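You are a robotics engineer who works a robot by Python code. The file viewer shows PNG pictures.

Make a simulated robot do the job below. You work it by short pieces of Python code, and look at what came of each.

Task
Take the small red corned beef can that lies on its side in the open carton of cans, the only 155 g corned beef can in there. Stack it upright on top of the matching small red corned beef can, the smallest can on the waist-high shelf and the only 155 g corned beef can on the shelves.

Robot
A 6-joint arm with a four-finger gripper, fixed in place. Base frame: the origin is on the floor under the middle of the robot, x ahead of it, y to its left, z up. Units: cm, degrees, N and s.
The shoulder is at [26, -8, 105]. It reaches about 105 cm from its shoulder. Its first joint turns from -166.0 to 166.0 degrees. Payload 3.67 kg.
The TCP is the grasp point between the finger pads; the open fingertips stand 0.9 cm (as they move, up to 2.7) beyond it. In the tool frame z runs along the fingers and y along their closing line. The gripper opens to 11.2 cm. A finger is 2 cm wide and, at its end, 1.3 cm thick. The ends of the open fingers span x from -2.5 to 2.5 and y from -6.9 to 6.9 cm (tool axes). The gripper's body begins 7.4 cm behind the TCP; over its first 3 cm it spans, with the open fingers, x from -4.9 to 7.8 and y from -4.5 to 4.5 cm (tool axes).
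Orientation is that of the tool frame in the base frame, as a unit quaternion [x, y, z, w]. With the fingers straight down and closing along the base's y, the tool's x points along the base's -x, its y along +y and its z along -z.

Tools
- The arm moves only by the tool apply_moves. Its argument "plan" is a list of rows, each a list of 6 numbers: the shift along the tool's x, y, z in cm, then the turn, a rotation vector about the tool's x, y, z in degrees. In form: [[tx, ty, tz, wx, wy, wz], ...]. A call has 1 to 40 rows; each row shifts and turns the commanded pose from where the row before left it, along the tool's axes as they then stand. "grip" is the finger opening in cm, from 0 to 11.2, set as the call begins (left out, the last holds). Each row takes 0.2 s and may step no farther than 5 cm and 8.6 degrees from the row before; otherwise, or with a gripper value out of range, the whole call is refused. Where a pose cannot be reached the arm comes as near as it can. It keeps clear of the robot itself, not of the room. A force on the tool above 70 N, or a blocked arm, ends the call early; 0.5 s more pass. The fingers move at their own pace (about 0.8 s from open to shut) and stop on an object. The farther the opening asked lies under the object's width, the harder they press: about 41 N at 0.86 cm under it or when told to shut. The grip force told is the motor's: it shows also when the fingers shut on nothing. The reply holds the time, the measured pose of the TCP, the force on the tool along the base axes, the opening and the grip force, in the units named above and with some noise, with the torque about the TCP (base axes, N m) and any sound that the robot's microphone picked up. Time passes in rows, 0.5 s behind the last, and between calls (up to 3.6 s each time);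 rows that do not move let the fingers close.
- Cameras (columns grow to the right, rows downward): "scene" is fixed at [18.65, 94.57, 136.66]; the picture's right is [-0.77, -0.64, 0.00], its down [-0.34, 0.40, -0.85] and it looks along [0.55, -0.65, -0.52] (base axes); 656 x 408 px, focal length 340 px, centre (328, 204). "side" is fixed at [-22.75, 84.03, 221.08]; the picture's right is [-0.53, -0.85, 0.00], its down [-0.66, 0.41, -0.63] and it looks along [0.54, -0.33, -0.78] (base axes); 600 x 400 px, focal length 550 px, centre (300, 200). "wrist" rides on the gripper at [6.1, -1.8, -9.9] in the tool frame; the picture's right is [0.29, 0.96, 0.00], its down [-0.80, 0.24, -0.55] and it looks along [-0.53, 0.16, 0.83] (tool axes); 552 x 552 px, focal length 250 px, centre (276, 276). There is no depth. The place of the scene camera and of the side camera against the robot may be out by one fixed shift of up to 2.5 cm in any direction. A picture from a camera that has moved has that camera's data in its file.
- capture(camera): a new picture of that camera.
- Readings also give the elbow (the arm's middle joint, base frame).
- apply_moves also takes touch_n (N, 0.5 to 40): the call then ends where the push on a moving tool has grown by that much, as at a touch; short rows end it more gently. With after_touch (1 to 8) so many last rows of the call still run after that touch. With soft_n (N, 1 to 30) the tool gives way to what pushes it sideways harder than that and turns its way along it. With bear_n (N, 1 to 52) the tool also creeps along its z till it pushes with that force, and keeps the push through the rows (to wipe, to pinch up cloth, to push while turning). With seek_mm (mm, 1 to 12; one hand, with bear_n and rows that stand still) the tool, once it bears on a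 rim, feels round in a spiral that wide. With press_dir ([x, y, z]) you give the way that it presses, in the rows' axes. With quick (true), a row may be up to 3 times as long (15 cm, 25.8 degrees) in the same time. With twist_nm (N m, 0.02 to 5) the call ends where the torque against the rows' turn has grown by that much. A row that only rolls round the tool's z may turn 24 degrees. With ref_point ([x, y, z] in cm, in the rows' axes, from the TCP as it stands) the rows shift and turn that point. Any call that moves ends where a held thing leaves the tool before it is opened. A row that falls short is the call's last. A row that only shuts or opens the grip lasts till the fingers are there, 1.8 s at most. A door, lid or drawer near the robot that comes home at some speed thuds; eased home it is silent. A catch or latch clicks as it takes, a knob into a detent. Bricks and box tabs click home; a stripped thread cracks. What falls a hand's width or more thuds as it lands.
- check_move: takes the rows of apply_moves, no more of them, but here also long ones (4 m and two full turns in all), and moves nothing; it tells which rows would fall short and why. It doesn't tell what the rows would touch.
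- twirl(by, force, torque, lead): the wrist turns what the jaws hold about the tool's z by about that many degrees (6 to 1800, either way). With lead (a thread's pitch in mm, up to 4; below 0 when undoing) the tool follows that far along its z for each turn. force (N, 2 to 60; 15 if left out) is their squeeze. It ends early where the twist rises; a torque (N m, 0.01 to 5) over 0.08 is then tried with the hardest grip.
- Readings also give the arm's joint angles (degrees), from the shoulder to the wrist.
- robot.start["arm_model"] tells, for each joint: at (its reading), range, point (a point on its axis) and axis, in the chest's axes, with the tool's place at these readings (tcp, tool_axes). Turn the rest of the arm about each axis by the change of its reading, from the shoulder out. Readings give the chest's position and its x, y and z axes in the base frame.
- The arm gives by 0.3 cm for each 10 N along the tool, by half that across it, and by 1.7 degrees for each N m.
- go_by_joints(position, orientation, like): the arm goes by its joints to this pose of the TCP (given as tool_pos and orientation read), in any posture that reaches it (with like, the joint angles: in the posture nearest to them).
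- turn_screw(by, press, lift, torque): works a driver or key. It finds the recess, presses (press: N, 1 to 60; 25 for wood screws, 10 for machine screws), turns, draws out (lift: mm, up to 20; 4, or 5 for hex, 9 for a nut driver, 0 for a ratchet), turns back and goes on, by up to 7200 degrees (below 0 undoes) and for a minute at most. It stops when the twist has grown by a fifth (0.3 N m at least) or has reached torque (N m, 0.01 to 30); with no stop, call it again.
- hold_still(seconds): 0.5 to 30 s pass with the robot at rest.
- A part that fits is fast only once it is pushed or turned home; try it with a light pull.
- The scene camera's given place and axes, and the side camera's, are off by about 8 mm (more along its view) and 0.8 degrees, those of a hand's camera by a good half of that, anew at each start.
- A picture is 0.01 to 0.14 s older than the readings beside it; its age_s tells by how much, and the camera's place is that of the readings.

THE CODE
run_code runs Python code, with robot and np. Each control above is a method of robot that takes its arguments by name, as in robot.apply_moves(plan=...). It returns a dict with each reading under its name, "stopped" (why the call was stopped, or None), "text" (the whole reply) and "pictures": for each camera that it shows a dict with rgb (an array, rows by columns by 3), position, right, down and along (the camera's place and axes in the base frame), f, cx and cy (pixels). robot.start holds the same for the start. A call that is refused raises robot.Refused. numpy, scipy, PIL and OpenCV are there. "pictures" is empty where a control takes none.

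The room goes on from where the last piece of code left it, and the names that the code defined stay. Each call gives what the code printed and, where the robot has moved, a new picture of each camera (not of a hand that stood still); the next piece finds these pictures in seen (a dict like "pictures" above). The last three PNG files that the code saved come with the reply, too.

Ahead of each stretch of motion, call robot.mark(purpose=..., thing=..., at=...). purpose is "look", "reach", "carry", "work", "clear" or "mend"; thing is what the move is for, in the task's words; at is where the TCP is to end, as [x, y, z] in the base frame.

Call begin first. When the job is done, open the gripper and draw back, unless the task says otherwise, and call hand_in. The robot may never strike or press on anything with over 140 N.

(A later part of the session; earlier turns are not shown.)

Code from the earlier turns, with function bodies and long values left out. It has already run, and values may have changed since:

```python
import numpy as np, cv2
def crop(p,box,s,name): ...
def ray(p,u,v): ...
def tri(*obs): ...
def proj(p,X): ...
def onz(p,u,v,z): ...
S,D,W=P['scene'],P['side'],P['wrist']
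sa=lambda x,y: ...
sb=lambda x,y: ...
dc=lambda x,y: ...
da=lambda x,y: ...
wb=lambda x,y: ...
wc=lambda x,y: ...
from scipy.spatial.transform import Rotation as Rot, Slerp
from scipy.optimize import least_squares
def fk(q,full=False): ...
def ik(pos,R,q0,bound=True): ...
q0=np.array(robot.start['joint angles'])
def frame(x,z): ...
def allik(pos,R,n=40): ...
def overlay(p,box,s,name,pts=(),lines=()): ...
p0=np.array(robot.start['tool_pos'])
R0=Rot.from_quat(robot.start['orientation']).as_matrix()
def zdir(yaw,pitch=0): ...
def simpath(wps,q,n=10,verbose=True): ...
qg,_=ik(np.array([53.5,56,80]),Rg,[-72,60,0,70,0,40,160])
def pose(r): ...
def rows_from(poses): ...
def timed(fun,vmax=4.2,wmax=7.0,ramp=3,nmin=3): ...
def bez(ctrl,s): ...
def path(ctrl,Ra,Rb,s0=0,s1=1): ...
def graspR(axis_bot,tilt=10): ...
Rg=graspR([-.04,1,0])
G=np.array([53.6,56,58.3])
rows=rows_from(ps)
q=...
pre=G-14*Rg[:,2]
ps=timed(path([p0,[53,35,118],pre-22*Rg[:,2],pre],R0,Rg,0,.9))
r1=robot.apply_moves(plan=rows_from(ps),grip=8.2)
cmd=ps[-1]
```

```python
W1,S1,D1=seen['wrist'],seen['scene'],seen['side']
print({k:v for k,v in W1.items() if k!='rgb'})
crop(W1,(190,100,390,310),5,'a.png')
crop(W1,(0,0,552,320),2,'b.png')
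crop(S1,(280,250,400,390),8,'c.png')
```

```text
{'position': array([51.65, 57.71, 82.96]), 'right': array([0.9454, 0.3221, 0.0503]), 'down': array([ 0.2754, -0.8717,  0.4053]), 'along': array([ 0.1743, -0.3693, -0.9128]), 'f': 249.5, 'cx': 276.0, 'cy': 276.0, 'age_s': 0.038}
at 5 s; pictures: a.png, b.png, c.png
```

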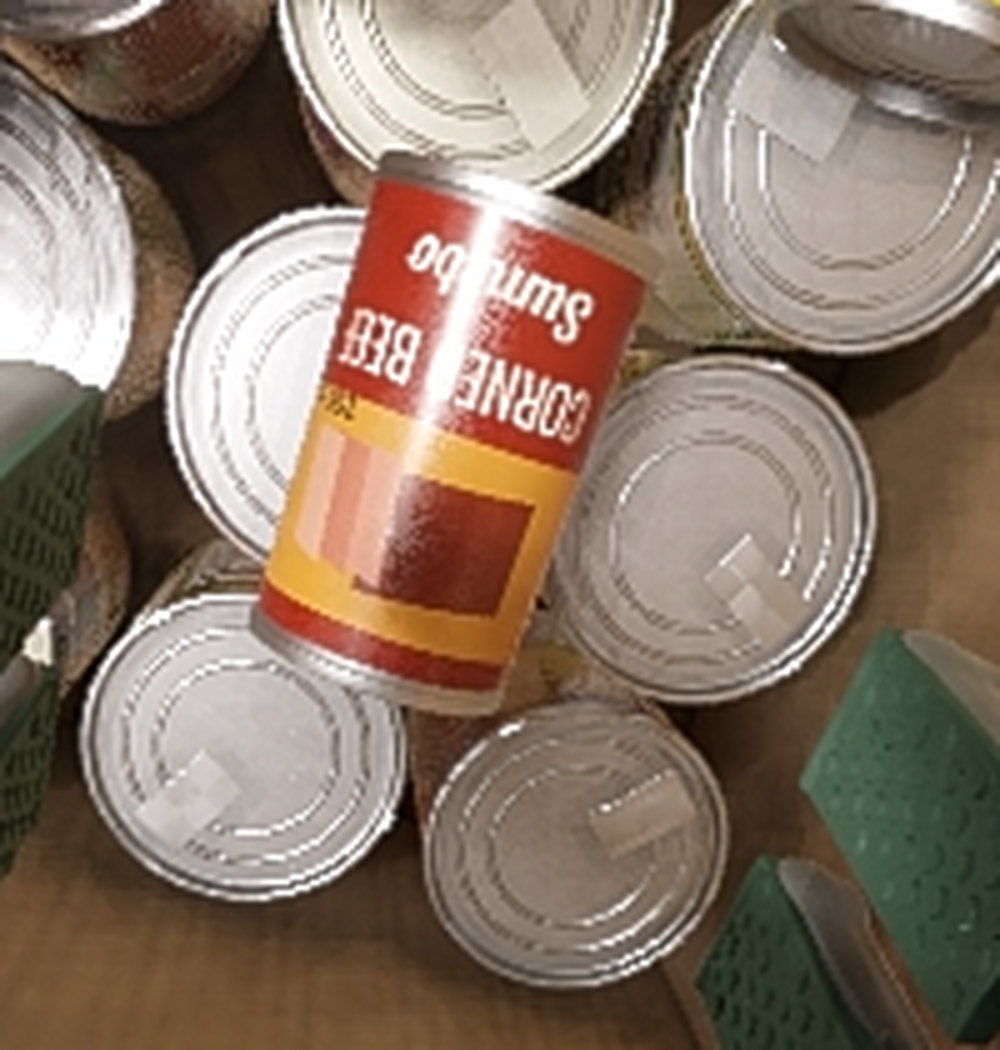

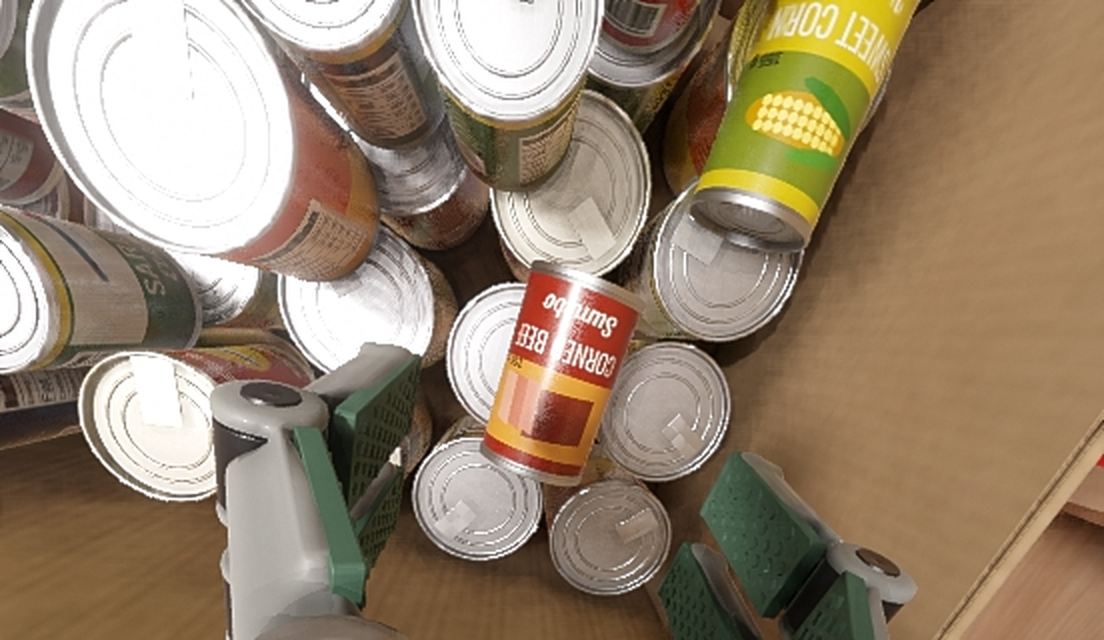

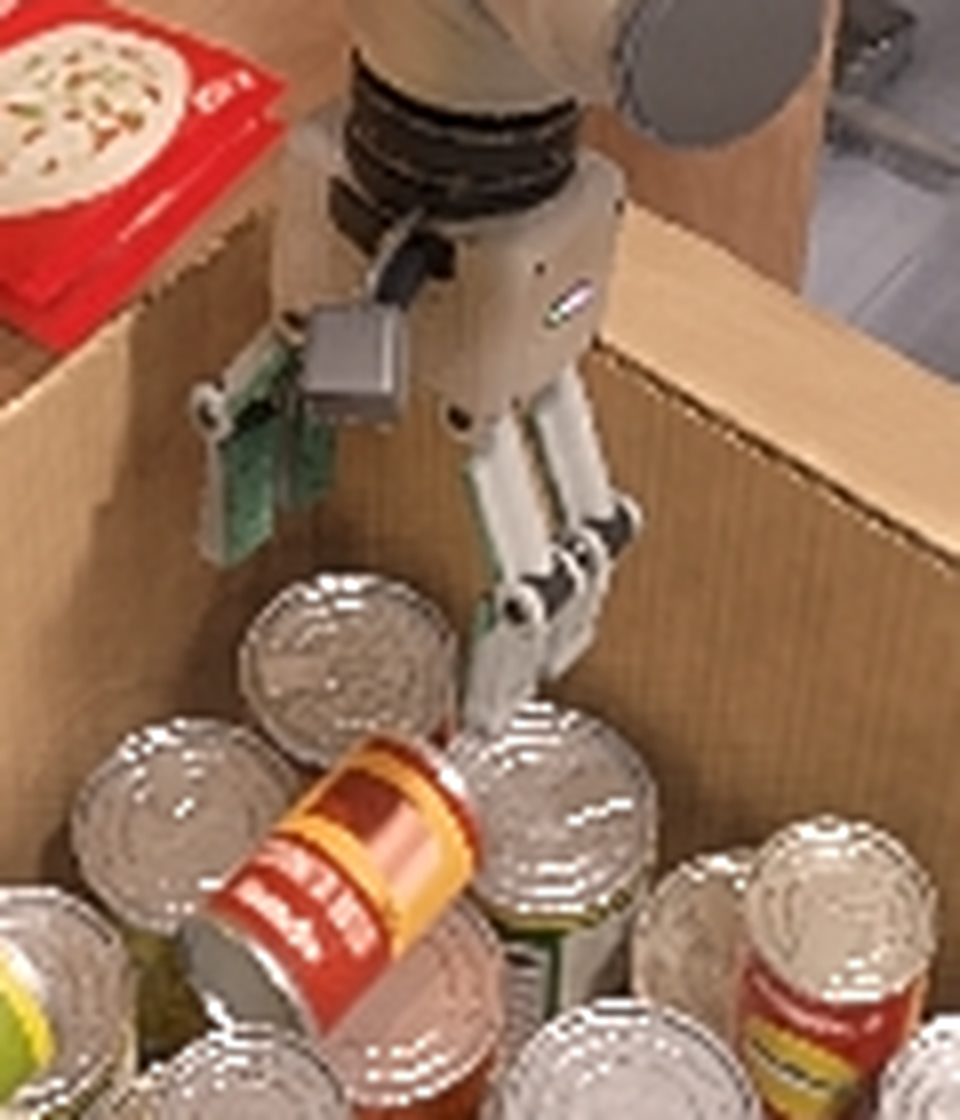

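```python
crop(W,(0,140,200,330),6,'a.png')
crop(W,(340,220,540,410),6,'b.png')
w1a=lambda x,y:(W1,190+x/5,100+y/5)
w1b=lambda x,y:(W1,x/2,y/2)
pts={
't1':[w1a(577,845),sb(517,218),dc(663,212)],
't2':[w1a(712,528),sb(418,315),dc(538,283)],
't3':[w1a(243,745),sb(643,305),dc(742,328)],
't5':[w1b(727,265),sb(318,428),dc(412,352),wb(305,643)],
't4':[w1b(158,425),sb(825,367),dc(820,442)],
'or':[w1b(165,122),sb(693,505),dc(645,530),wb(712,195)],
'can':[w1a(452,440),sb(507,357),dc(592,350),wb(308,480)],
}
for k,o in pts.items(): print(k,tri(*o), tri(o[0],o[-1]) if len(o)==4 else '')
```

```text
t1 (array([59.16, 48.66, 56.88]), [0.51, 0.43, 0.1]) 
t2 (array([59.23, 56.36, 56.74]), [0.41, 0.29, 0.31]) 
t3 (array([51.31, 47.97, 55.35]), [0.62, 0.77, 0.16]) 
t5 (array([60.32, 63.49, 54.14]), [0.49, 0.81, 0.45, 0.43]) (array([60.93, 64.26, 52.76]), [0.02, 0.02])
t4 (array([39.63, 49.82, 63.74]), [0.56, 0.69, 0.41]) 
or (array([40.28, 59.31, 64.3 ]), [0.3, 0.6, 0.37, 0.35]) (array([40.32, 59.48, 64.01]), [0.27, 0.27])
can (array([53.6 , 56.03, 57.94]), [0.45, 0.52, 0.26, 0.2]) (array([53.88, 56.35, 57.47]), [0.04, 0.04])
at 5 s; pictures: a.png, b.png
```

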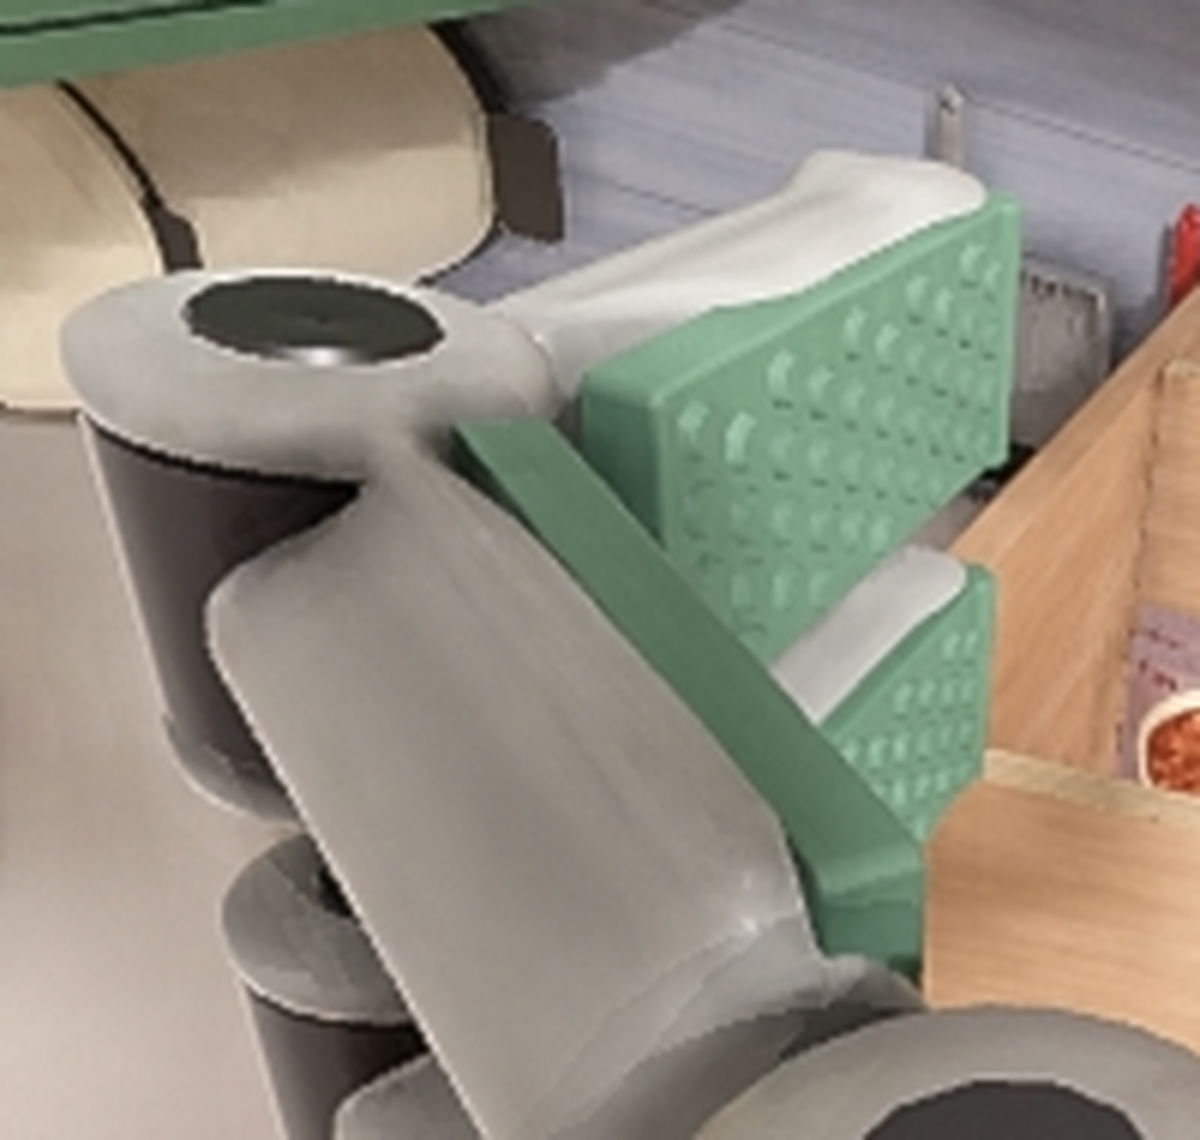

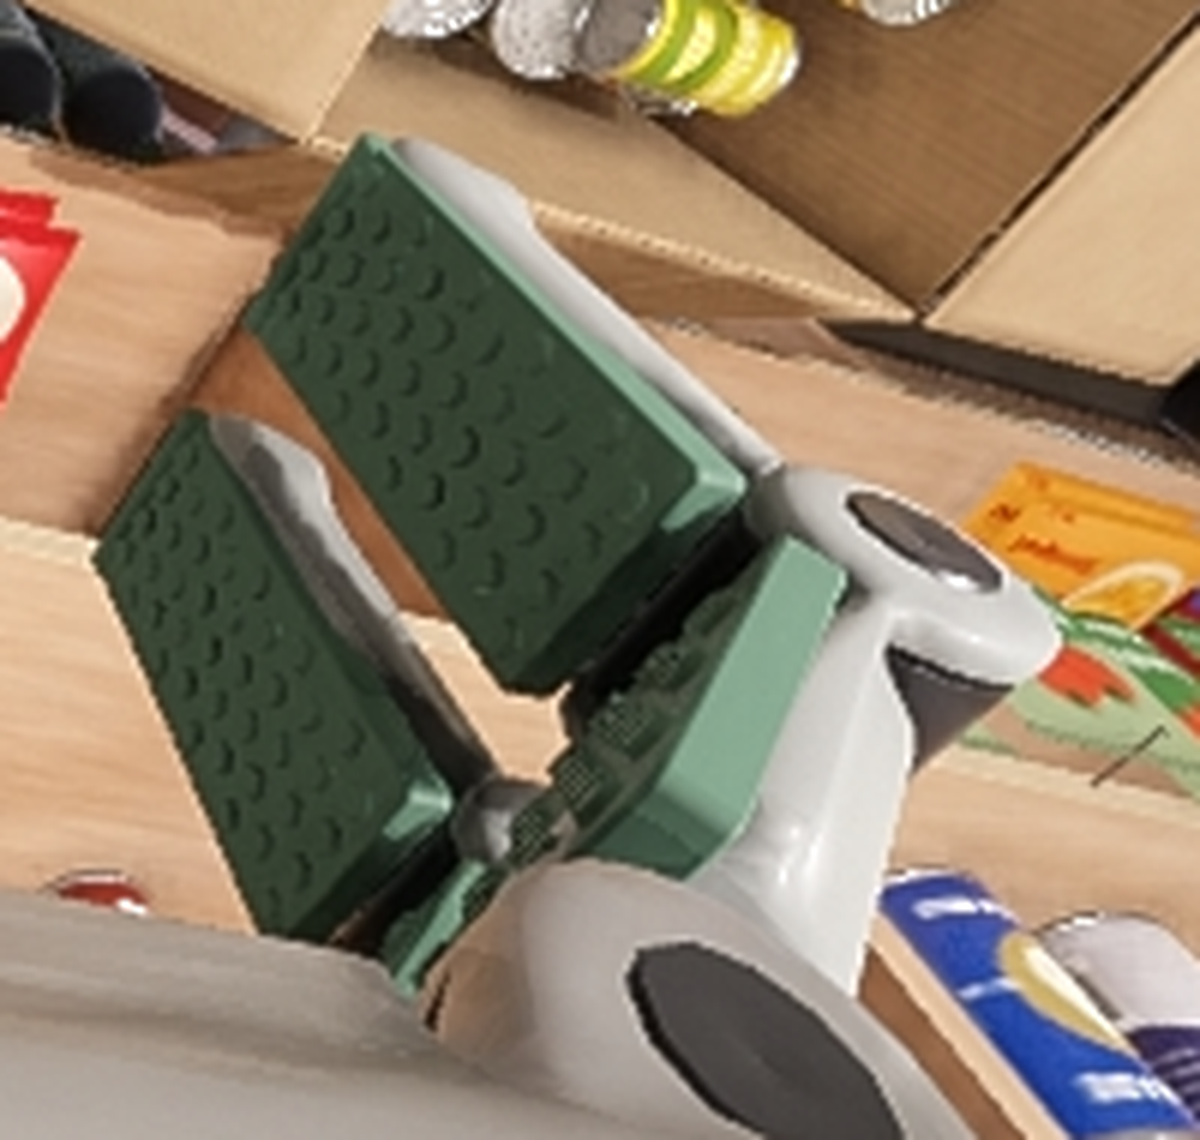

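```python
padobs=[((2.5,-5.6,.9),(169.7,174.2)),((.5,-5.6,.9),(167.5,217)),((-.5,-5.6,.9),(165.8,235.8)),((-2.5,-5.6,.9),(163.8,269.2)),
((2.5,5.6,.9),(400.3,242.5)),((.5,5.6,.9),(380.5,274.2)),((-.5,5.6,.9),(371.3,288.7)),((-2.5,5.6,.9),(355.5,313.3))]
for t,uv in padobs: print(t,uv,(proj(W,p0+R0@np.array(t))[0]+0).round(1))
def camR(p): return np.stack([p['right'],p['down'],p['along']],1)
p1,R1=pose(r1)
print(R0.T@(W['position']-p0),R1.T@(W1['position']-p1));print(R0.T@camR(W),R1.T@camR(W1))
```

```text
(2.5, -5.6, 0.9) (169.7, 174.2) [161.3 179.7]
(0.5, -5.6, 0.9) (167.5, 217) [159.4 224. ]
(-0.5, -5.6, 0.9) (165.8, 235.8) [158.6 243.2]
(-2.5, -5.6, 0.9) (163.8, 269.2) [157.1 276.8]
(2.5, 5.6, 0.9) (400.3, 242.5) [401.4 249.7]
(0.5, 5.6, 0.9) (380.5, 274.2) [380.3 282.3]
(-0.5, 5.6, 0.9) (371.3, 288.7) [370.9 296.7]
(-2.5, 5.6, 0.9) (355.5, 313.3) [354.3 322.4]
[ 6.12356817 -1.76817286 -9.79356817] [ 6.1329584  -1.78565633 -9.97655014]
[[ 2.86684624e-01 -7.97678913e-01 -5.30518874e-01]
 [ 9.57975569e-01  2.39212642e-01  1.58073762e-01]
 [ 8.15375569e-04 -5.53521087e-01  8.32918874e-01]] [[ 2.90114914e-01 -7.98020137e-01 -5.28187584e-01]
 [ 9.57022557e-01  2.41365348e-01  1.60820549e-01]
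 [-9.06694957e-04 -5.52160094e-01  8.33739436e-01]]
at 5 s; pictures: none, as the robot has not moved
```

```python
def corr(p,kind,x):
    R=camR(p);pos=np.array(p['position'],float)
    if kind=='w':
        pos=pos+R@x[0:3];R=R@Rot.from_rotvec(np.radians(x[3:6])).as_matrix()
    elif kind=='s':
        pos=pos+x[6:9]+R@x[9:12];R=R@Rot.from_rotvec(np.radians(x[12:15])).as_matrix()
    else:
        pos=pos+x[6:9]+R@x[15:18];R=R@Rot.from_rotvec(np.radians(x[18:21])).as_matrix()
    return dict(p,position=pos,right=R[:,0],down=R[:,1],along=R[:,2])
kind=lambda p:{552:'w',656:'s',600:'d'}[p['rgb'].shape[1]]
sig=np.r_[[.3]*3,[.3]*3,[1.3]*3,.5,.5,.9,[.5]*3,.5,.5,.9,[.5]*3,.2,.1]
s0a=lambda x,y:(S,420+x/10,y/10)
d0b=lambda x,y:(D,350+x/8,20+y/8)
s1c=lambda x,y:(S1,280+x/8,250+y/8)
known=[]  # (pose, toolpt-func, obs, sigma)
for t,uv in padobs: known.append(((p0,R0),t,(W,)+uv,1.5))
known+=[((p0,R0),(2.5,-5.6,.9),s0a(572,655),.8),((p0,R0),(.5,-5.6,.9),s0a(492,648),.8),((p0,R0),(-.5,-5.6,.9),s0a(458,638),.8),
((p0,R0),(-2.5,6.9,.9),s0a(163,695),.8),((p0,R0),(2.5,6.9,.9),s0a(372,725),.8),
((p0,R0),(2.5,6.9,.9),d0b(255,1022),.8),((p0,R0),(-2.5,6.9,.9),d0b(152,935),.8),((p0,R0),(2.5,-5.6,.9),d0b(553,880),.8),
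((p1,R1),(2.5,4.08,1.9),s1c(228,566),1.5)]
feat=dict(pts)
feat.update({
'green':[sb(458,503),dc(472,470),wb(657,460)],
'cc1':[(S,319.5,272),(D,262,262),(W,340+315/6,220+138/6)],
'cc2':[(S,209,360),(D,163,311),(W,340+920/6,220+318/6)],
'tgt_top':[sa(262,615),da(323,350)],
'sard_top':[sa(522,532),da(574,267)],
'pea_top':[sa(634,495),da(708,212)],
'pLtl':[sa(50,122),da(68,332)],'pLtr':[sa(305,70),da(265,238)],'pLbl':[sa(148,548),da(140,523)],'pLbr':[sa(370,462),da(320,432)],
'pRtl':[sa(760,55),da(716,88)],'pRbl':[sa(768,375),da(735,282)],
'shelfR':[(S,396.5,137),(D1,382.5,131),(W,164.5,265)],
'shelfL':[(S,232,222),(D,188,223)],
})
def bundle(feat,known,verbose=True):
    names=list(feat);X0=np.concatenate([tri(*feat[n])[0] for n in names])
    def res(v,split=False):
        x=v[:23];X=v[23:].reshape(-1,3);out=[x/sig];lab=[]
        for (p,R),t,(c,u,w),s in known:
            t=np.array(t,float)+[0,np.sign(t[1])*x[22],x[21]]
            e=(proj(corr(c,kind(c),x),p+R@t)[0]-[u,w]);out.append(e/s);lab.append(('k',kind(c),e.round(1)))
        for n,Xi in zip(names,X):
            for c,u,w in feat[n]:
                e=proj(corr(c,kind(c),x),Xi)[0]-[u,w];out.append(e/(1.3 if kind(c)=='w' else .7));lab.append((n,kind(c),e.round(1)))
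        return lab if split else np.concatenate(out)
    s=least_squares(res,np.r_[np.zeros(23),X0],loss='soft_l1')
    C=np.linalg.inv(s.jac.T@s.jac);sd=np.sqrt(np.diag(C))
    if verbose:
        print(s.x[:23].round(2));print(sd[:23].round(2))
        for n,Xi,d in zip(names,s.x[23:].reshape(-1,3),sd[23:].reshape(-1,3)):print(n,Xi.round(2),d.round(2))
        print([l for l in res(s.x,True) if np.abs(l[2]).max()>1.2])
    return s.x[:23],dict(zip(names,s.x[23:].reshape(-1,3)))
xc,FP=bundle(feat,known)
```

```text
[-0.22  0.35 -0.31  0.05  0.2   0.04  0.82 -0.64 -0.48 -0.23  0.08  0.51
 -0.46 -0.56 -0.62  0.21 -0.04 -0.2  -0.15 -0.07  0.33  0.13  0.01]
[0.06 0.14 0.23 0.18 0.19 0.18 0.7  0.67 0.64 0.47 0.45 0.7  0.33 0.33
 0.12 0.48 0.45 0.67 0.24 0.25 0.19 0.23 0.06]
t1 [60.08 48.22 55.45] [0.36 0.33 0.92]
t2 [60.15 56.13 55.32] [0.27 0.16 0.74]
t3 [51.63 48.09 55.46] [0.16 0.24 0.63]
t5 [60.43 63.75 54.47] [0.21 0.15 0.55]
t4 [39.95 50.15 64.29] [0.16 0.17 0.36]
or [40.41 59.36 65.09] [0.15 0.11 0.33]
can [53.79 56.16 58.14] [0.12 0.13 0.52]
green [48.66 65.2  63.41] [0.19 0.18 0.52]
cc1 [65.55 43.6  71.7 ] [0.25 0.22 0.47]
cc2 [66.08 77.42 71.12] [0.29 0.18 0.53]
tgt_top [ 95.26  41.81 100.22] [0.63 0.45 0.52]
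sard_top [ 91.77  25.44 101.57] [0.54 0.46 0.48]
pea_top [ 91.67  15.6  101.47] [0.55 0.51 0.5 ]
pLtl [ 75.29  61.21 128.45] [0.47 0.28 0.35]
pLtr [ 75.33  50.63 129.24] [0.41 0.29 0.32]
pLbl [ 75.71  60.08 113.63] [0.49 0.28 0.43]
pLbr [ 75.52  49.39 114.54] [0.45 0.34 0.4 ]
pRtl [ 74.22  25.46 128.18] [0.33 0.33 0.3 ]
pRbl [ 74.39  24.18 113.51] [0.39 0.4  0.37]
shelfR [75.07 -7.72 92.95] [0.69 1.1  0.65]
shelfL [76.02 60.77 92.53] [0.55 0.31 0.6 ]
[('t5', 's', array([-1.8, -0.1])), ('t4', 'd', array([-0.6,  1.3])), ('or', 'w', array([2. , 0.1])), ('shelfR', 'd', array([-3.6,  4.2])), ('shelfR', 'w', array([-3.1,  0.5]))]
at 5 s; pictures: none, as the robot has not moved
```

```python
W1c=corr(W1,'w',xc)
def linedist(o,d,c,a):
    n=np.cross(d,a);n/=np.linalg.norm(n);return (c-o)@n
def circ(c,a,r,n=60):
    u=np.cross(a,[0.3,0.1,1]) if abs(a[2])<.9 else np.cross(a,[1,0,0]);u/=np.linalg.norm(u);v=np.cross(a,u)
    t=np.linspace(0,2*np.pi,n);return c+r*(np.outer(np.cos(t),u)+np.outer(np.sin(t),v))
def cyl_lines(cam,c,a,r,h):
    n=np.array(cam['position'])-c;n-=a*(n@a);d=np.linalg.norm(n);n/=d;m=np.cross(a,n)
    L=[circ(c+a*h/2,a,r),circ(c-a*h/2,a,r)]
    for s in(1,-1):
        o=r*(r/d*n+s*np.sqrt(1-(r/d)**2)*m);L.append([c+o+a*h/2,c+o-a*h/2])
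    return L
side=[(376,185),(318,398),(259,608),(645,285),(574,487),(502,688)]
endb=[(400,152),(480,172),(560,200),(640,240)];endt=[(262,643),(330,680),(400,703),(480,714)]
for zc in(57.6,58.1,58.6):
    def f(v):
        c=np.array([v[0],v[1],zc]);a=zdir(v[2],v[5]);out=[]
        for x,y in side:
            o,d=ray(W1c,*w1a(x,y)[1:]);out.append(abs(linedist(o,d,c,a))-v[3])
        for E,s in((endb,1),(endt,-1)):
            pc=proj(W1c,circ(c+s*a*v[4]/2,a,v[3]+.05,400))
            for x,y in E: out.append(np.linalg.norm(pc-np.array(w1a(x,y)[1:]),axis=1).min()*.1)
        out.append(v[5]*.01)
        return out
    s=least_squares(f,[53.8,56.2,90,2.6,8,0]);print(zc,s.x.round(2),np.round(s.fun,2))
    if zc==58.1: vfit=s.x
c=np.array([vfit[0],vfit[1],58.1]);a=zdir(vfit[2],vfit[5])
overlay(W1c,(190,100,390,310),5,'a.png',[],cyl_lines(W1c,c,a,vfit[3],vfit[4]))
Sc=corr(S1,'s',xc);overlay(Sc,(290,320,370,400),10,'b.png',[],cyl_lines(Sc,c,a,vfit[3],vfit[4]))
Wc=corr(W,'w',xc);overlay(Wc,(400,170,480,230),10,'c.png',[],cyl_lines(Wc,c,a,vfit[3],vfit[4]))
```

```text
57.6 [53.77 55.88 90.61  2.63  8.88 -0.72] [-0.01 -0.01  0.01  0.    0.02  0.01  0.    0.02  0.01  0.01  0.01  0.01
  0.02  0.01 -0.01]
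58.1 [53.73 55.91 90.66  2.58  8.7  -0.71] [-0.01 -0.01  0.02  0.    0.01 -0.    0.01  0.01  0.01  0.01  0.01  0.01
  0.01  0.01 -0.01]
58.6 [53.69 55.94 90.49  2.53  8.53 -0.43] [ 0.01 -0.    0.01 -0.02  0.01  0.01  0.    0.01  0.03  0.01  0.01  0.01
  0.02  0.01 -0.  ]
at 5 s; pictures: a.png, b.png, c.png
```

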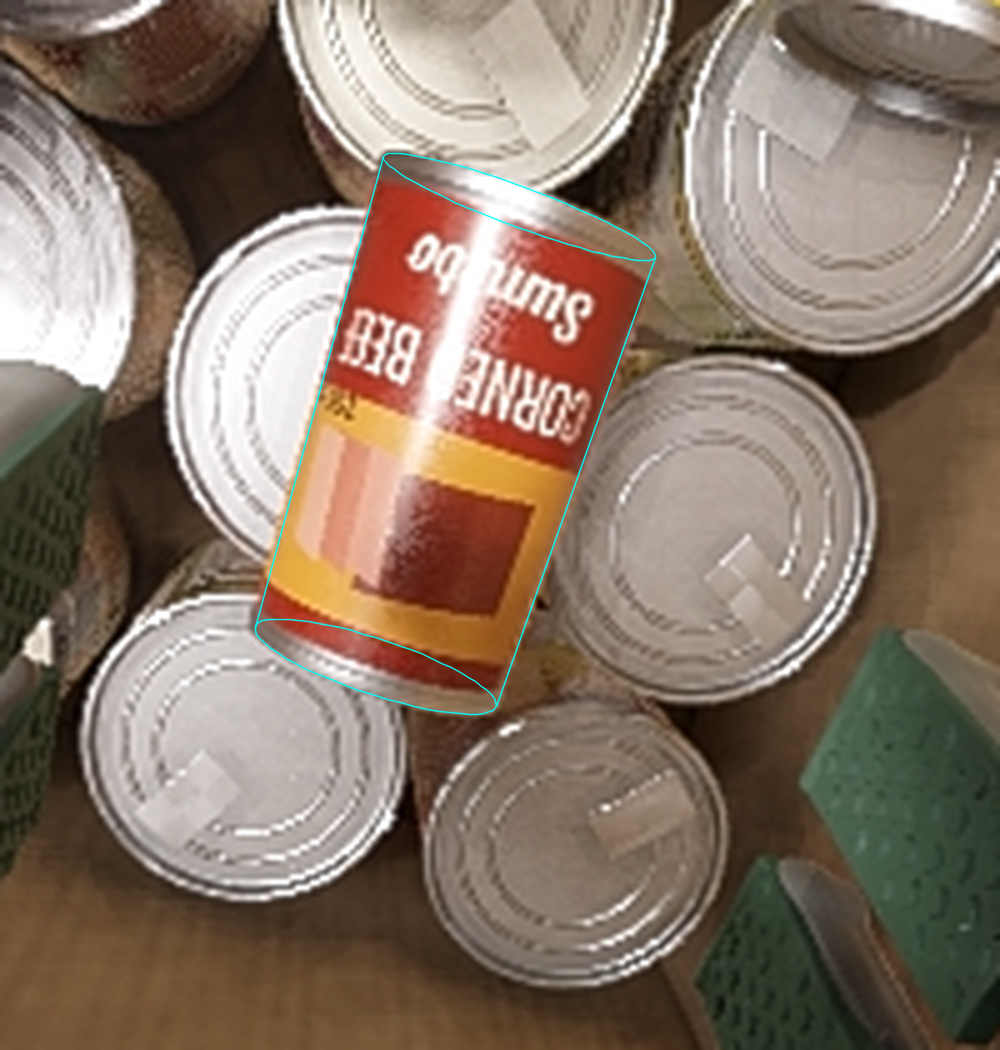

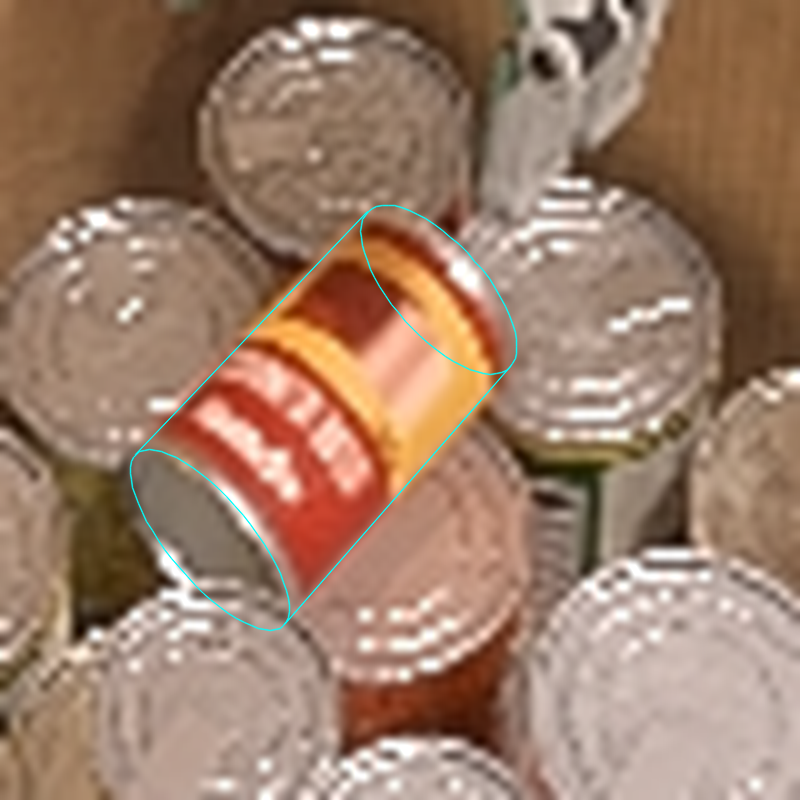

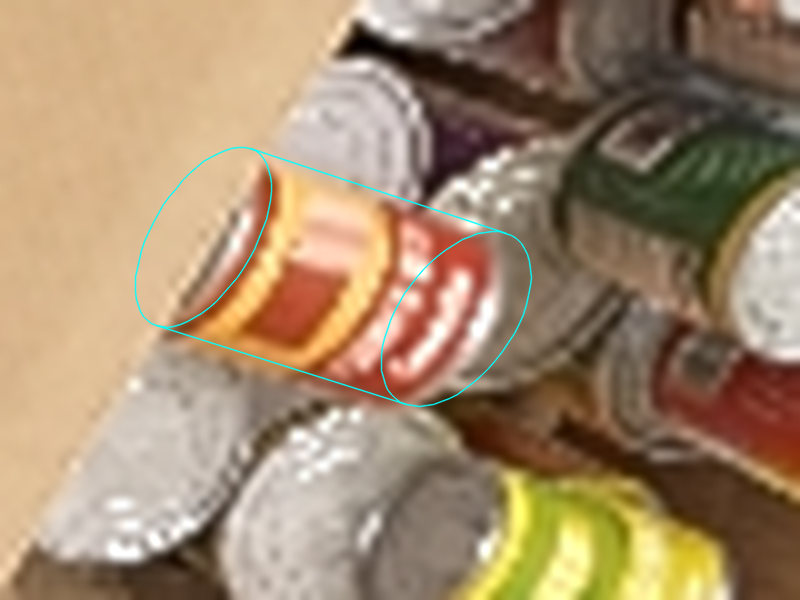

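```python
cC=np.array([53.78,55.88,57.55]);aC=zdir(90.6,0)
Rg=graspR(aC,10);G=cC-1.0*Rg[:,2]
pc,Rc=cmd
pc=np.array(r1['tool_pos'])*0.5+cmd[0]*0.5
ps=timed(path([pc,G-7*Rg[:,2],G],Rc,Rg,0,.6),vmax=2.6,ramp=3)
robot.mark(purpose="reach",thing="small red corned beef can lying in the carton",at=G.tolist())
r2=robot.apply_moves(plan=rows_from(ps))
print(len(ps),r2['text']);print(G,Rot.from_matrix(Rg).as_quat());cmd=ps[-1]
```

```text
10 t: 7.5
tool_pos: [53.8, 55.83, 58.42]
orientation: [0.701, 0.708, 0.058, -0.06]
force: [-0.7, 0.6, -0.3]
ft_torque: [0.0, 0.0, 0.02]
gripper_width: 8.16
gripper_force: 0.0
joint angles: [-71.0, 75.6, 0.0, 70.8, 7.9, 24.7, 153.4]
elbow: [39.58, 31.93, 111.44]
joints allow a turn about the tool's z of: [20.0, -320.0]
chest position: [26.2, 0.1, 104.77]
chest axes: [[1.0, 0.0, -0.0014], [0.0, 1.0, -0.0017], [0.0014, 0.0017, 1.0]]
[53.78181841 55.70636134 58.53480775] [ 0.70071807  0.70809467  0.06130489 -0.06195026]
at 8 s; pictures: scene, wrist, side
```

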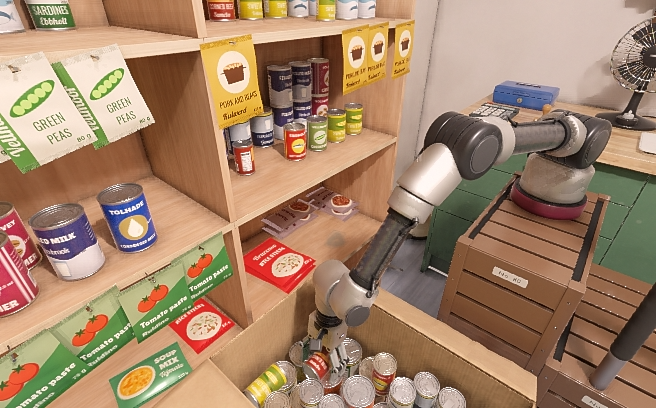

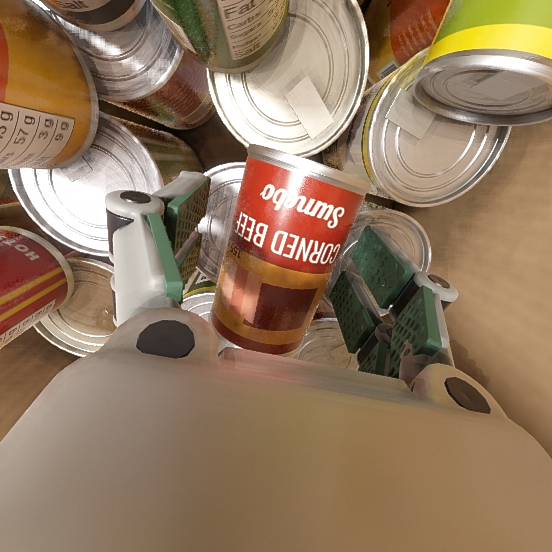

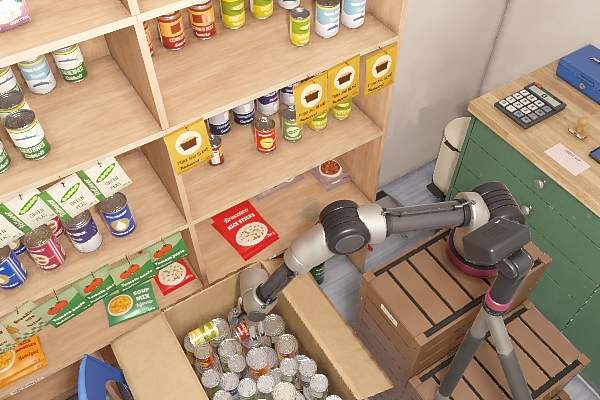

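```python
W2,S2,D2=seen['wrist'],seen['scene'],seen['side'];p2,R2=pose(r2)
W2c=corr(W2,'w',xc)
overlay(W2c,(170,120,410,380),4,'a.png',[],cyl_lines(W2c,cC,aC,2.63,8.88))
crop(W2,(170,120,410,380),4,'b.png')
```

```text
at 8 s; pictures: a.png, b.png
```

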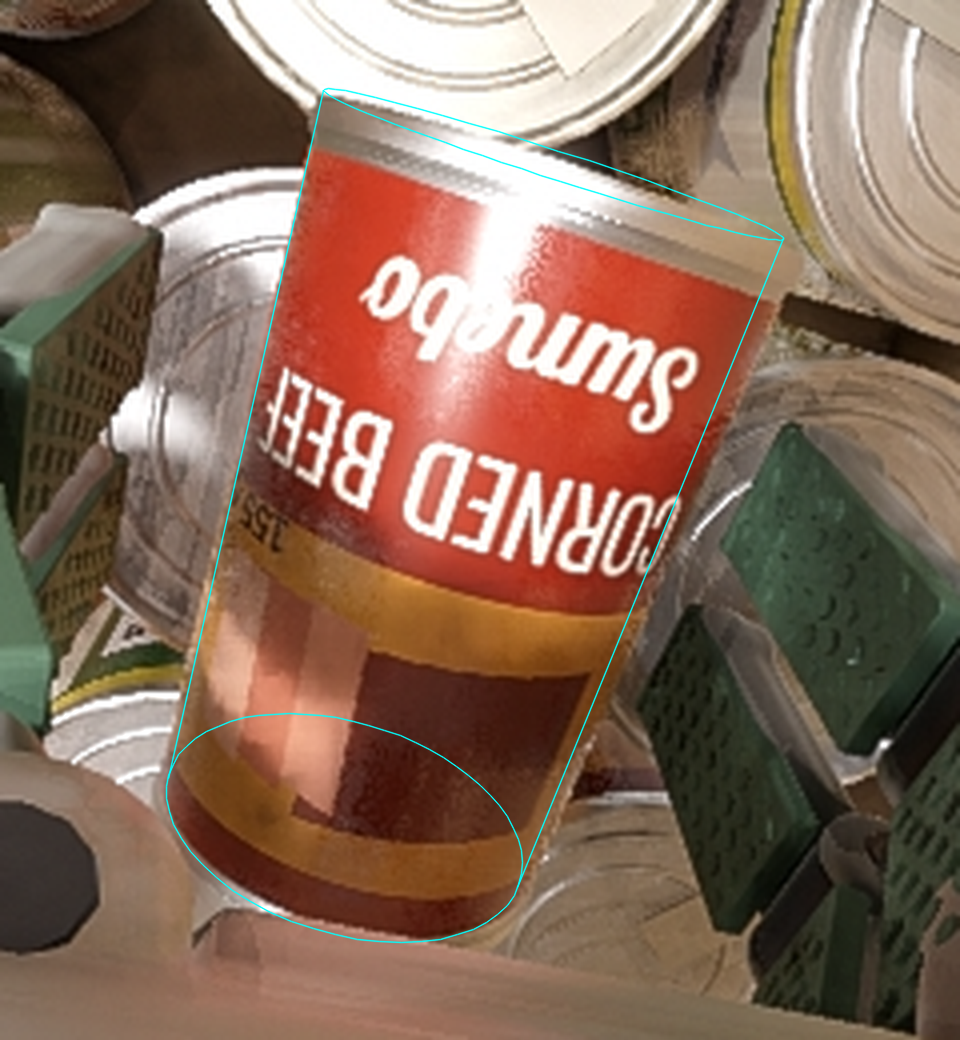

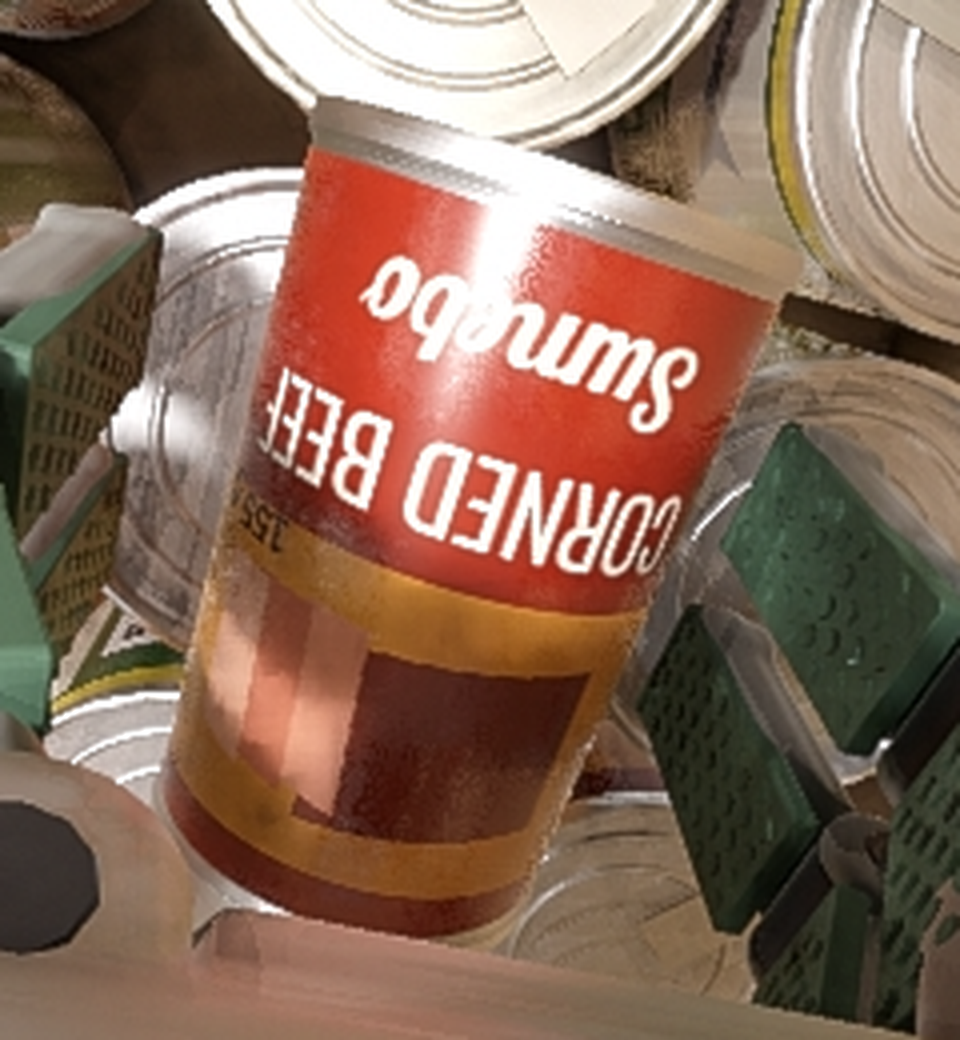

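```python
w2b=lambda x,y:(W2,170+x/4,120+y/4)
side2=[(308,150),(268,340),(225,520),(168,765),(778,305),(715,455),(640,625),(540,868)]
endb2=[(335,98),(450,122),(560,160),(680,203),(780,245)]
def f(v):
    c=v[:3];a=zdir(v[3],v[4]);out=[]
    for cam,fn,SS,EE in((W1c,w1a,side,((endb,1),(endt,-1))),(W2c,w2b,side2,((endb2,1),))):
        for x,y in SS:
            o,d=ray(cam,*fn(x,y)[1:]);out.append(abs(linedist(o,d,c,a))-v[5])
        for E,s in EE:
            pc=proj(cam,circ(c+s*a*v[6]/2,a,v[5]+.05,800))
            for x,y in E: out.append(np.linalg.norm(pc-np.array(fn(x,y)[1:]),axis=1).min()*.07)
    return out
s=least_squares(f,[53.8,56,58,90.6,0,2.6,8.7]);print(s.x.round(2),np.round(s.fun,2))
# features seen in both wrist pictures
print('tape on white can',tri((W1c,)+w1a(533,152)[1:],(W2c,)+w2b(568,78)[1:]))
print('pic corner',tri((W1c,)+w1a(535,508)[1:],(W2c,)+w2b(590,675)[1:]))
print('pic corner2',tri((W1c,)+w1a(400,473)[1:],(W2c,)+w2b(368,650)[1:]))
print(R2.T@(W2['position']-p2), R2.T@(s.x[:3]-p2))
crop(W2,(330,190,470,400),5,'a.png')
```

```text
[53.71 55.96 58.47 90.58  1.16  2.53  8.59] [ 0.02  0.01  0.03 -0.03  0.01  0.03  0.01  0.02  0.04  0.    0.02  0.01
  0.02  0.01 -0.02 -0.04 -0.02  0.01 -0.    0.01 -0.02  0.03  0.02  0.04
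  0.01  0.06  0.  ]
tape on white can (array([53.64, 61.26, 57.26]), [0.03, 0.03])
pic corner (array([55.4 , 55.64, 60.28]), [0.01, 0.01])
pic corner2 (array([52.92, 55.49, 60.75]), [0.04, 0.04])
[  5.8471168   -1.82032438 -10.02343475] [ 0.13695997 -0.09228305 -0.02873055]
at 8 s; pictures: a.png
```

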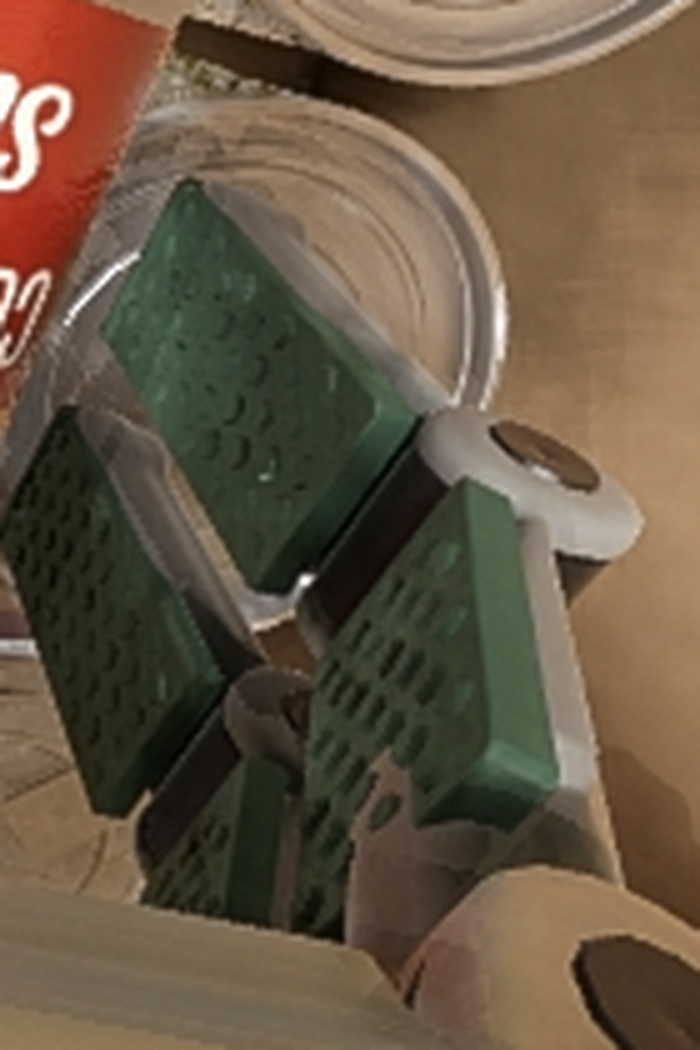

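```python
G2=cmd[0]-0.55*cmd[1][:,2]
robot.mark(purpose="reach",thing="small red corned beef can lying in the carton",at=G2.tolist())
r3=robot.apply_moves(plan=[[0,0,-.55,0,0,0]]+[[0]*6]*3,grip=4.3)
print(r3['text']);cmd=(G2,cmd[1])
```

```text
t: 8.4
tool_pos: [53.79, 55.48, 59.0]
orientation: [0.701, 0.708, 0.058, -0.061]
force: [0.2, -0.8, 1.1]
mean force: [-0.29, 0.09, 0.83]
ft_torque: [-0.02, 0.03, 0.02]
gripper_width: 5.21
gripper_force: 34.8
joint angles: [-70.9, 74.7, 0.0, 71.7, 8.1, 24.6, 153.2]
elbow: [39.6, 31.83, 112.15]
joints allow a turn about the tool's z of: [20.0, -320.0]
chest position: [26.2, 0.09, 104.77]
chest axes: [[1.0, 0.0, -0.0013], [0.0, 1.0, -0.0016], [0.0013, 0.0016, 1.0]]
at 8 s; pictures: scene, wrist, side
```

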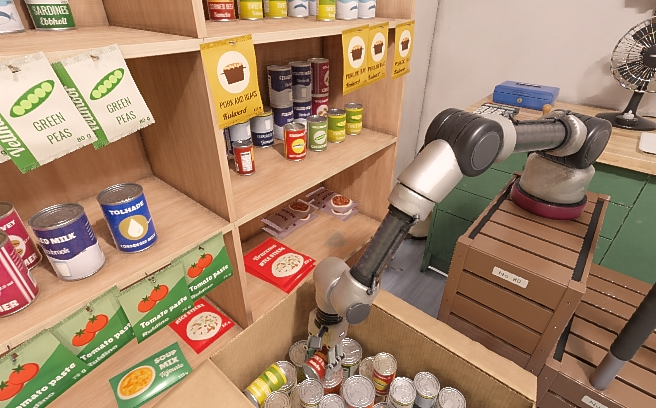

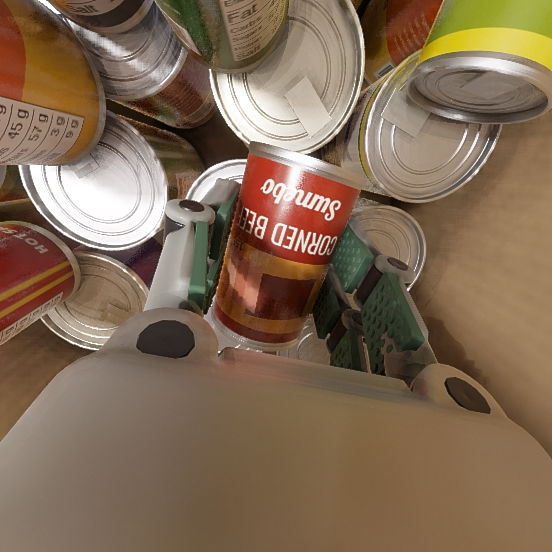

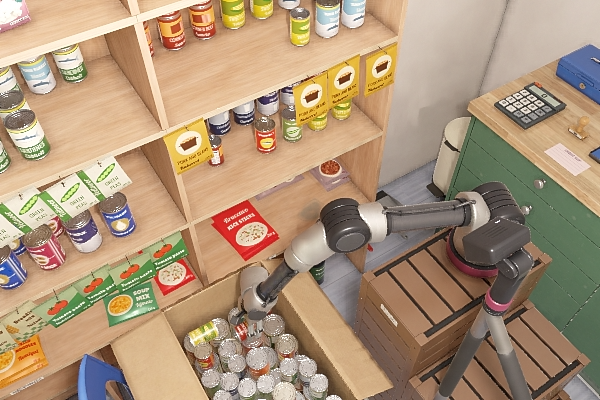

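```python
W3=seen['wrist'];p3,R3=pose(r3)
a_tool=cmd[1].T@zdir(90.6,0.5)   # can's axis (towards its bottom) in the tool frame
print(a_tool)
def placeR(yaw,a_tool):
    # tool orientation with the can's bottom straight down and fingers heading at yaw
    zt=np.array([0,0,1.]);h=zt-a_tool*(a_tool@zt);h/=np.linalg.norm(h)
    A=np.stack([a_tool,h,np.cross(a_tool,h)],1)
    d=np.array([0,0,-1.]);H=zdir(yaw)
    return np.stack([d,H,np.cross(d,H)],1)@A.T
YAW=6
Rp=placeR(YAW,a_tool);print(Rp.round(3))
T0=np.array([95.0,41.8,107.0]);PI=T0-24*zdir(YAW)
def carry(ctrl,s0,s1):
    rv=Rot.from_matrix(cmd[1].T@Rp).as_rotvec()
    def f(s):
        u=np.clip((s-s0)/(s1-s0),0,1);u=u*u*(3-2*u)*.6+u*.4
        return bez(ctrl,s),cmd[1]@Rot.from_rotvec(rv*u).as_matrix()
    return f
ps=timed(carry([cmd[0],cmd[0]+[0,0,22],[55,48,102],PI-14*zdir(YAW),PI],.13,.95),vmax=4.0,wmax=6.5)
q=np.array(r3['joint angles']);print(len(ps))
for p,R in ps:
    q,e=ik(p,R,q,False);J=fk(q,True)[2];print(p.round(1),q.round(0),'j6',J[5].round(0),'cam',(p+R@[7.8,-1.8,-9.9]).round(0))
print(robot.check_move(plan=rows_from(ps))['text'])
```

```text
[ 9.86285602e-01 -9.14152331e-18  1.65047606e-01]
[[-0.164 -0.105  0.981]
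 [-0.017  0.995  0.103]
 [-0.986  0.    -0.165]]
28
[53.8 55.6 59.1] [-71.  75.   0.  71.   8.  24. 153.] j6 [54. 52. 82.] cam [52. 62. 70.]
[53.8 55.6 60. ] [-71.  74.   0.  72.   8.  25. 153.] j6 [54. 51. 83.] cam [52. 62. 71.]
[53.8 55.6 62. ] [-71.  72.   0.  74.   8.  25. 153.] j6 [54. 51. 85.] cam [52. 62. 73.]
[53.8 55.4 64.9] [-71.  68.   0.  76.   8.  26. 154.] j6 [54. 51. 88.] cam [52. 61. 76.]
[53.9 55.1 68.7] [-71.  64.   0.  79.   7.  28. 154.] j6 [54. 51. 92.] cam [52. 61. 80.]
[54.  54.6 72.5] [-71.  59.   0.  82.   4.  30. 155.] j6 [54. 51. 96.] cam [52. 61. 83.]
[54.1 53.9 76.3] [-72.  55.   0.  84.  -1.  33. 158.] j6 [ 53.  51. 100.] cam [51. 60. 87.]
[54.3 53.1 80.1] [-73.  52.   0.  87.  -8.  36. 160.] j6 [ 52.  51. 104.] cam [50. 60. 90.]
[54.5 52.2 83.4] [-74.  48.   0.  88. -14.  40. 162.] j6 [ 50.  52. 107.] cam [49. 59. 93.]
[54.7 51.3 86.1] [-75.  46.   0.  90. -20.  44. 163.] j6 [ 49.  52. 109.] cam [49. 58. 95.]
[55.  50.4 88.6] [-76.  44.   0.  92. -25.  47. 163.] j6 [ 48.  52. 111.] cam [48. 58. 96.]
[55.3 49.6 90.7] [-76.  42.   0.  93. -30.  50. 162.] j6 [ 47.  52. 113.] cam [47. 57. 97.]
[55.6 48.7 92.7] [-77.  40.   0.  95. -35.  52. 162.] j6 [ 45.  52. 114.] cam [47. 56. 98.]
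[55.9 47.9 94.5] [-78.  38.   0.  97. -40.  54. 162.] j6 [ 44.  51. 115.] cam [46. 55. 99.]
[56.3 47.  96.1] [-78.  37.   0.  99. -45.  56. 161.] j6 [ 43.  51. 115.] cam [ 46.  53. 100.]
[56.7 46.2 97.6] [-79.  36.   0. 102. -50.  58. 161.] j6 [ 42.  50. 116.] cam [ 46.  52. 100.]
[57.2 45.4 99. ] [-79.  34.   0. 105. -55.  59. 160.] j6 [ 41.  49. 116.] cam [ 46.  51. 101.]
[ 57.7  44.6 100.3] [-79.  33.   0. 108. -61.  61. 160.] j6 [ 40.  48. 116.] cam [ 46.  49. 101.]
[ 58.4  43.8 101.5] [-79.  32.   0. 111. -66.  62. 159.] j6 [ 40.  47. 115.] cam [ 46.  47. 101.]
[ 59.1  43.  102.6] [-78.  31.   0. 114. -72.  63. 159.] j6 [ 39.  46. 115.] cam [ 47.  46. 101.]
[ 59.9  42.2 103.6] [-77.  30.   0. 117. -78.  64. 159.] j6 [ 39.  45. 115.] cam [ 48.  44. 101.]
[ 60.9  41.4 104.5] [-76.  29.   0. 120. -85.  65. 159.] j6 [ 39.  43. 114.] cam [ 49.  42. 101.]
[ 62.1  40.7 105.3] [-74.  28.   0. 123. -92.  66. 159.] j6 [ 40.  41. 113.] cam [ 50.  41. 101.]
[ 63.6  40.  106. ] [ -71.   27.    0.  125. -100.   67.  158.] j6 [ 41.  40. 112.] cam [ 52.  39. 101.]
[ 65.7  39.4 106.6] [ -67.   27.    0.  127. -109.   68.  158.] j6 [ 43.  38. 112.] cam [ 54.  37. 101.]
[ 68.2  39.2 106.9] [ -63.   28.    0.  127. -116.   68.  157.] j6 [ 45.  37. 111.] cam [ 57.  36. 101.]
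[ 70.2  39.2 107. ] [ -61.   29.    0.  125. -118.   67.  157.] j6 [ 47.  37. 111.] cam [ 59.  36. 101.]
[ 71.1  39.3 107. ] [ -60.   29.    0.  124. -119.   66.  157.] j6 [ 48.  37. 111.] cam [ 60.  36. 101.]
every row is in reach
at 8 s; pictures: scene, wrist, side
```

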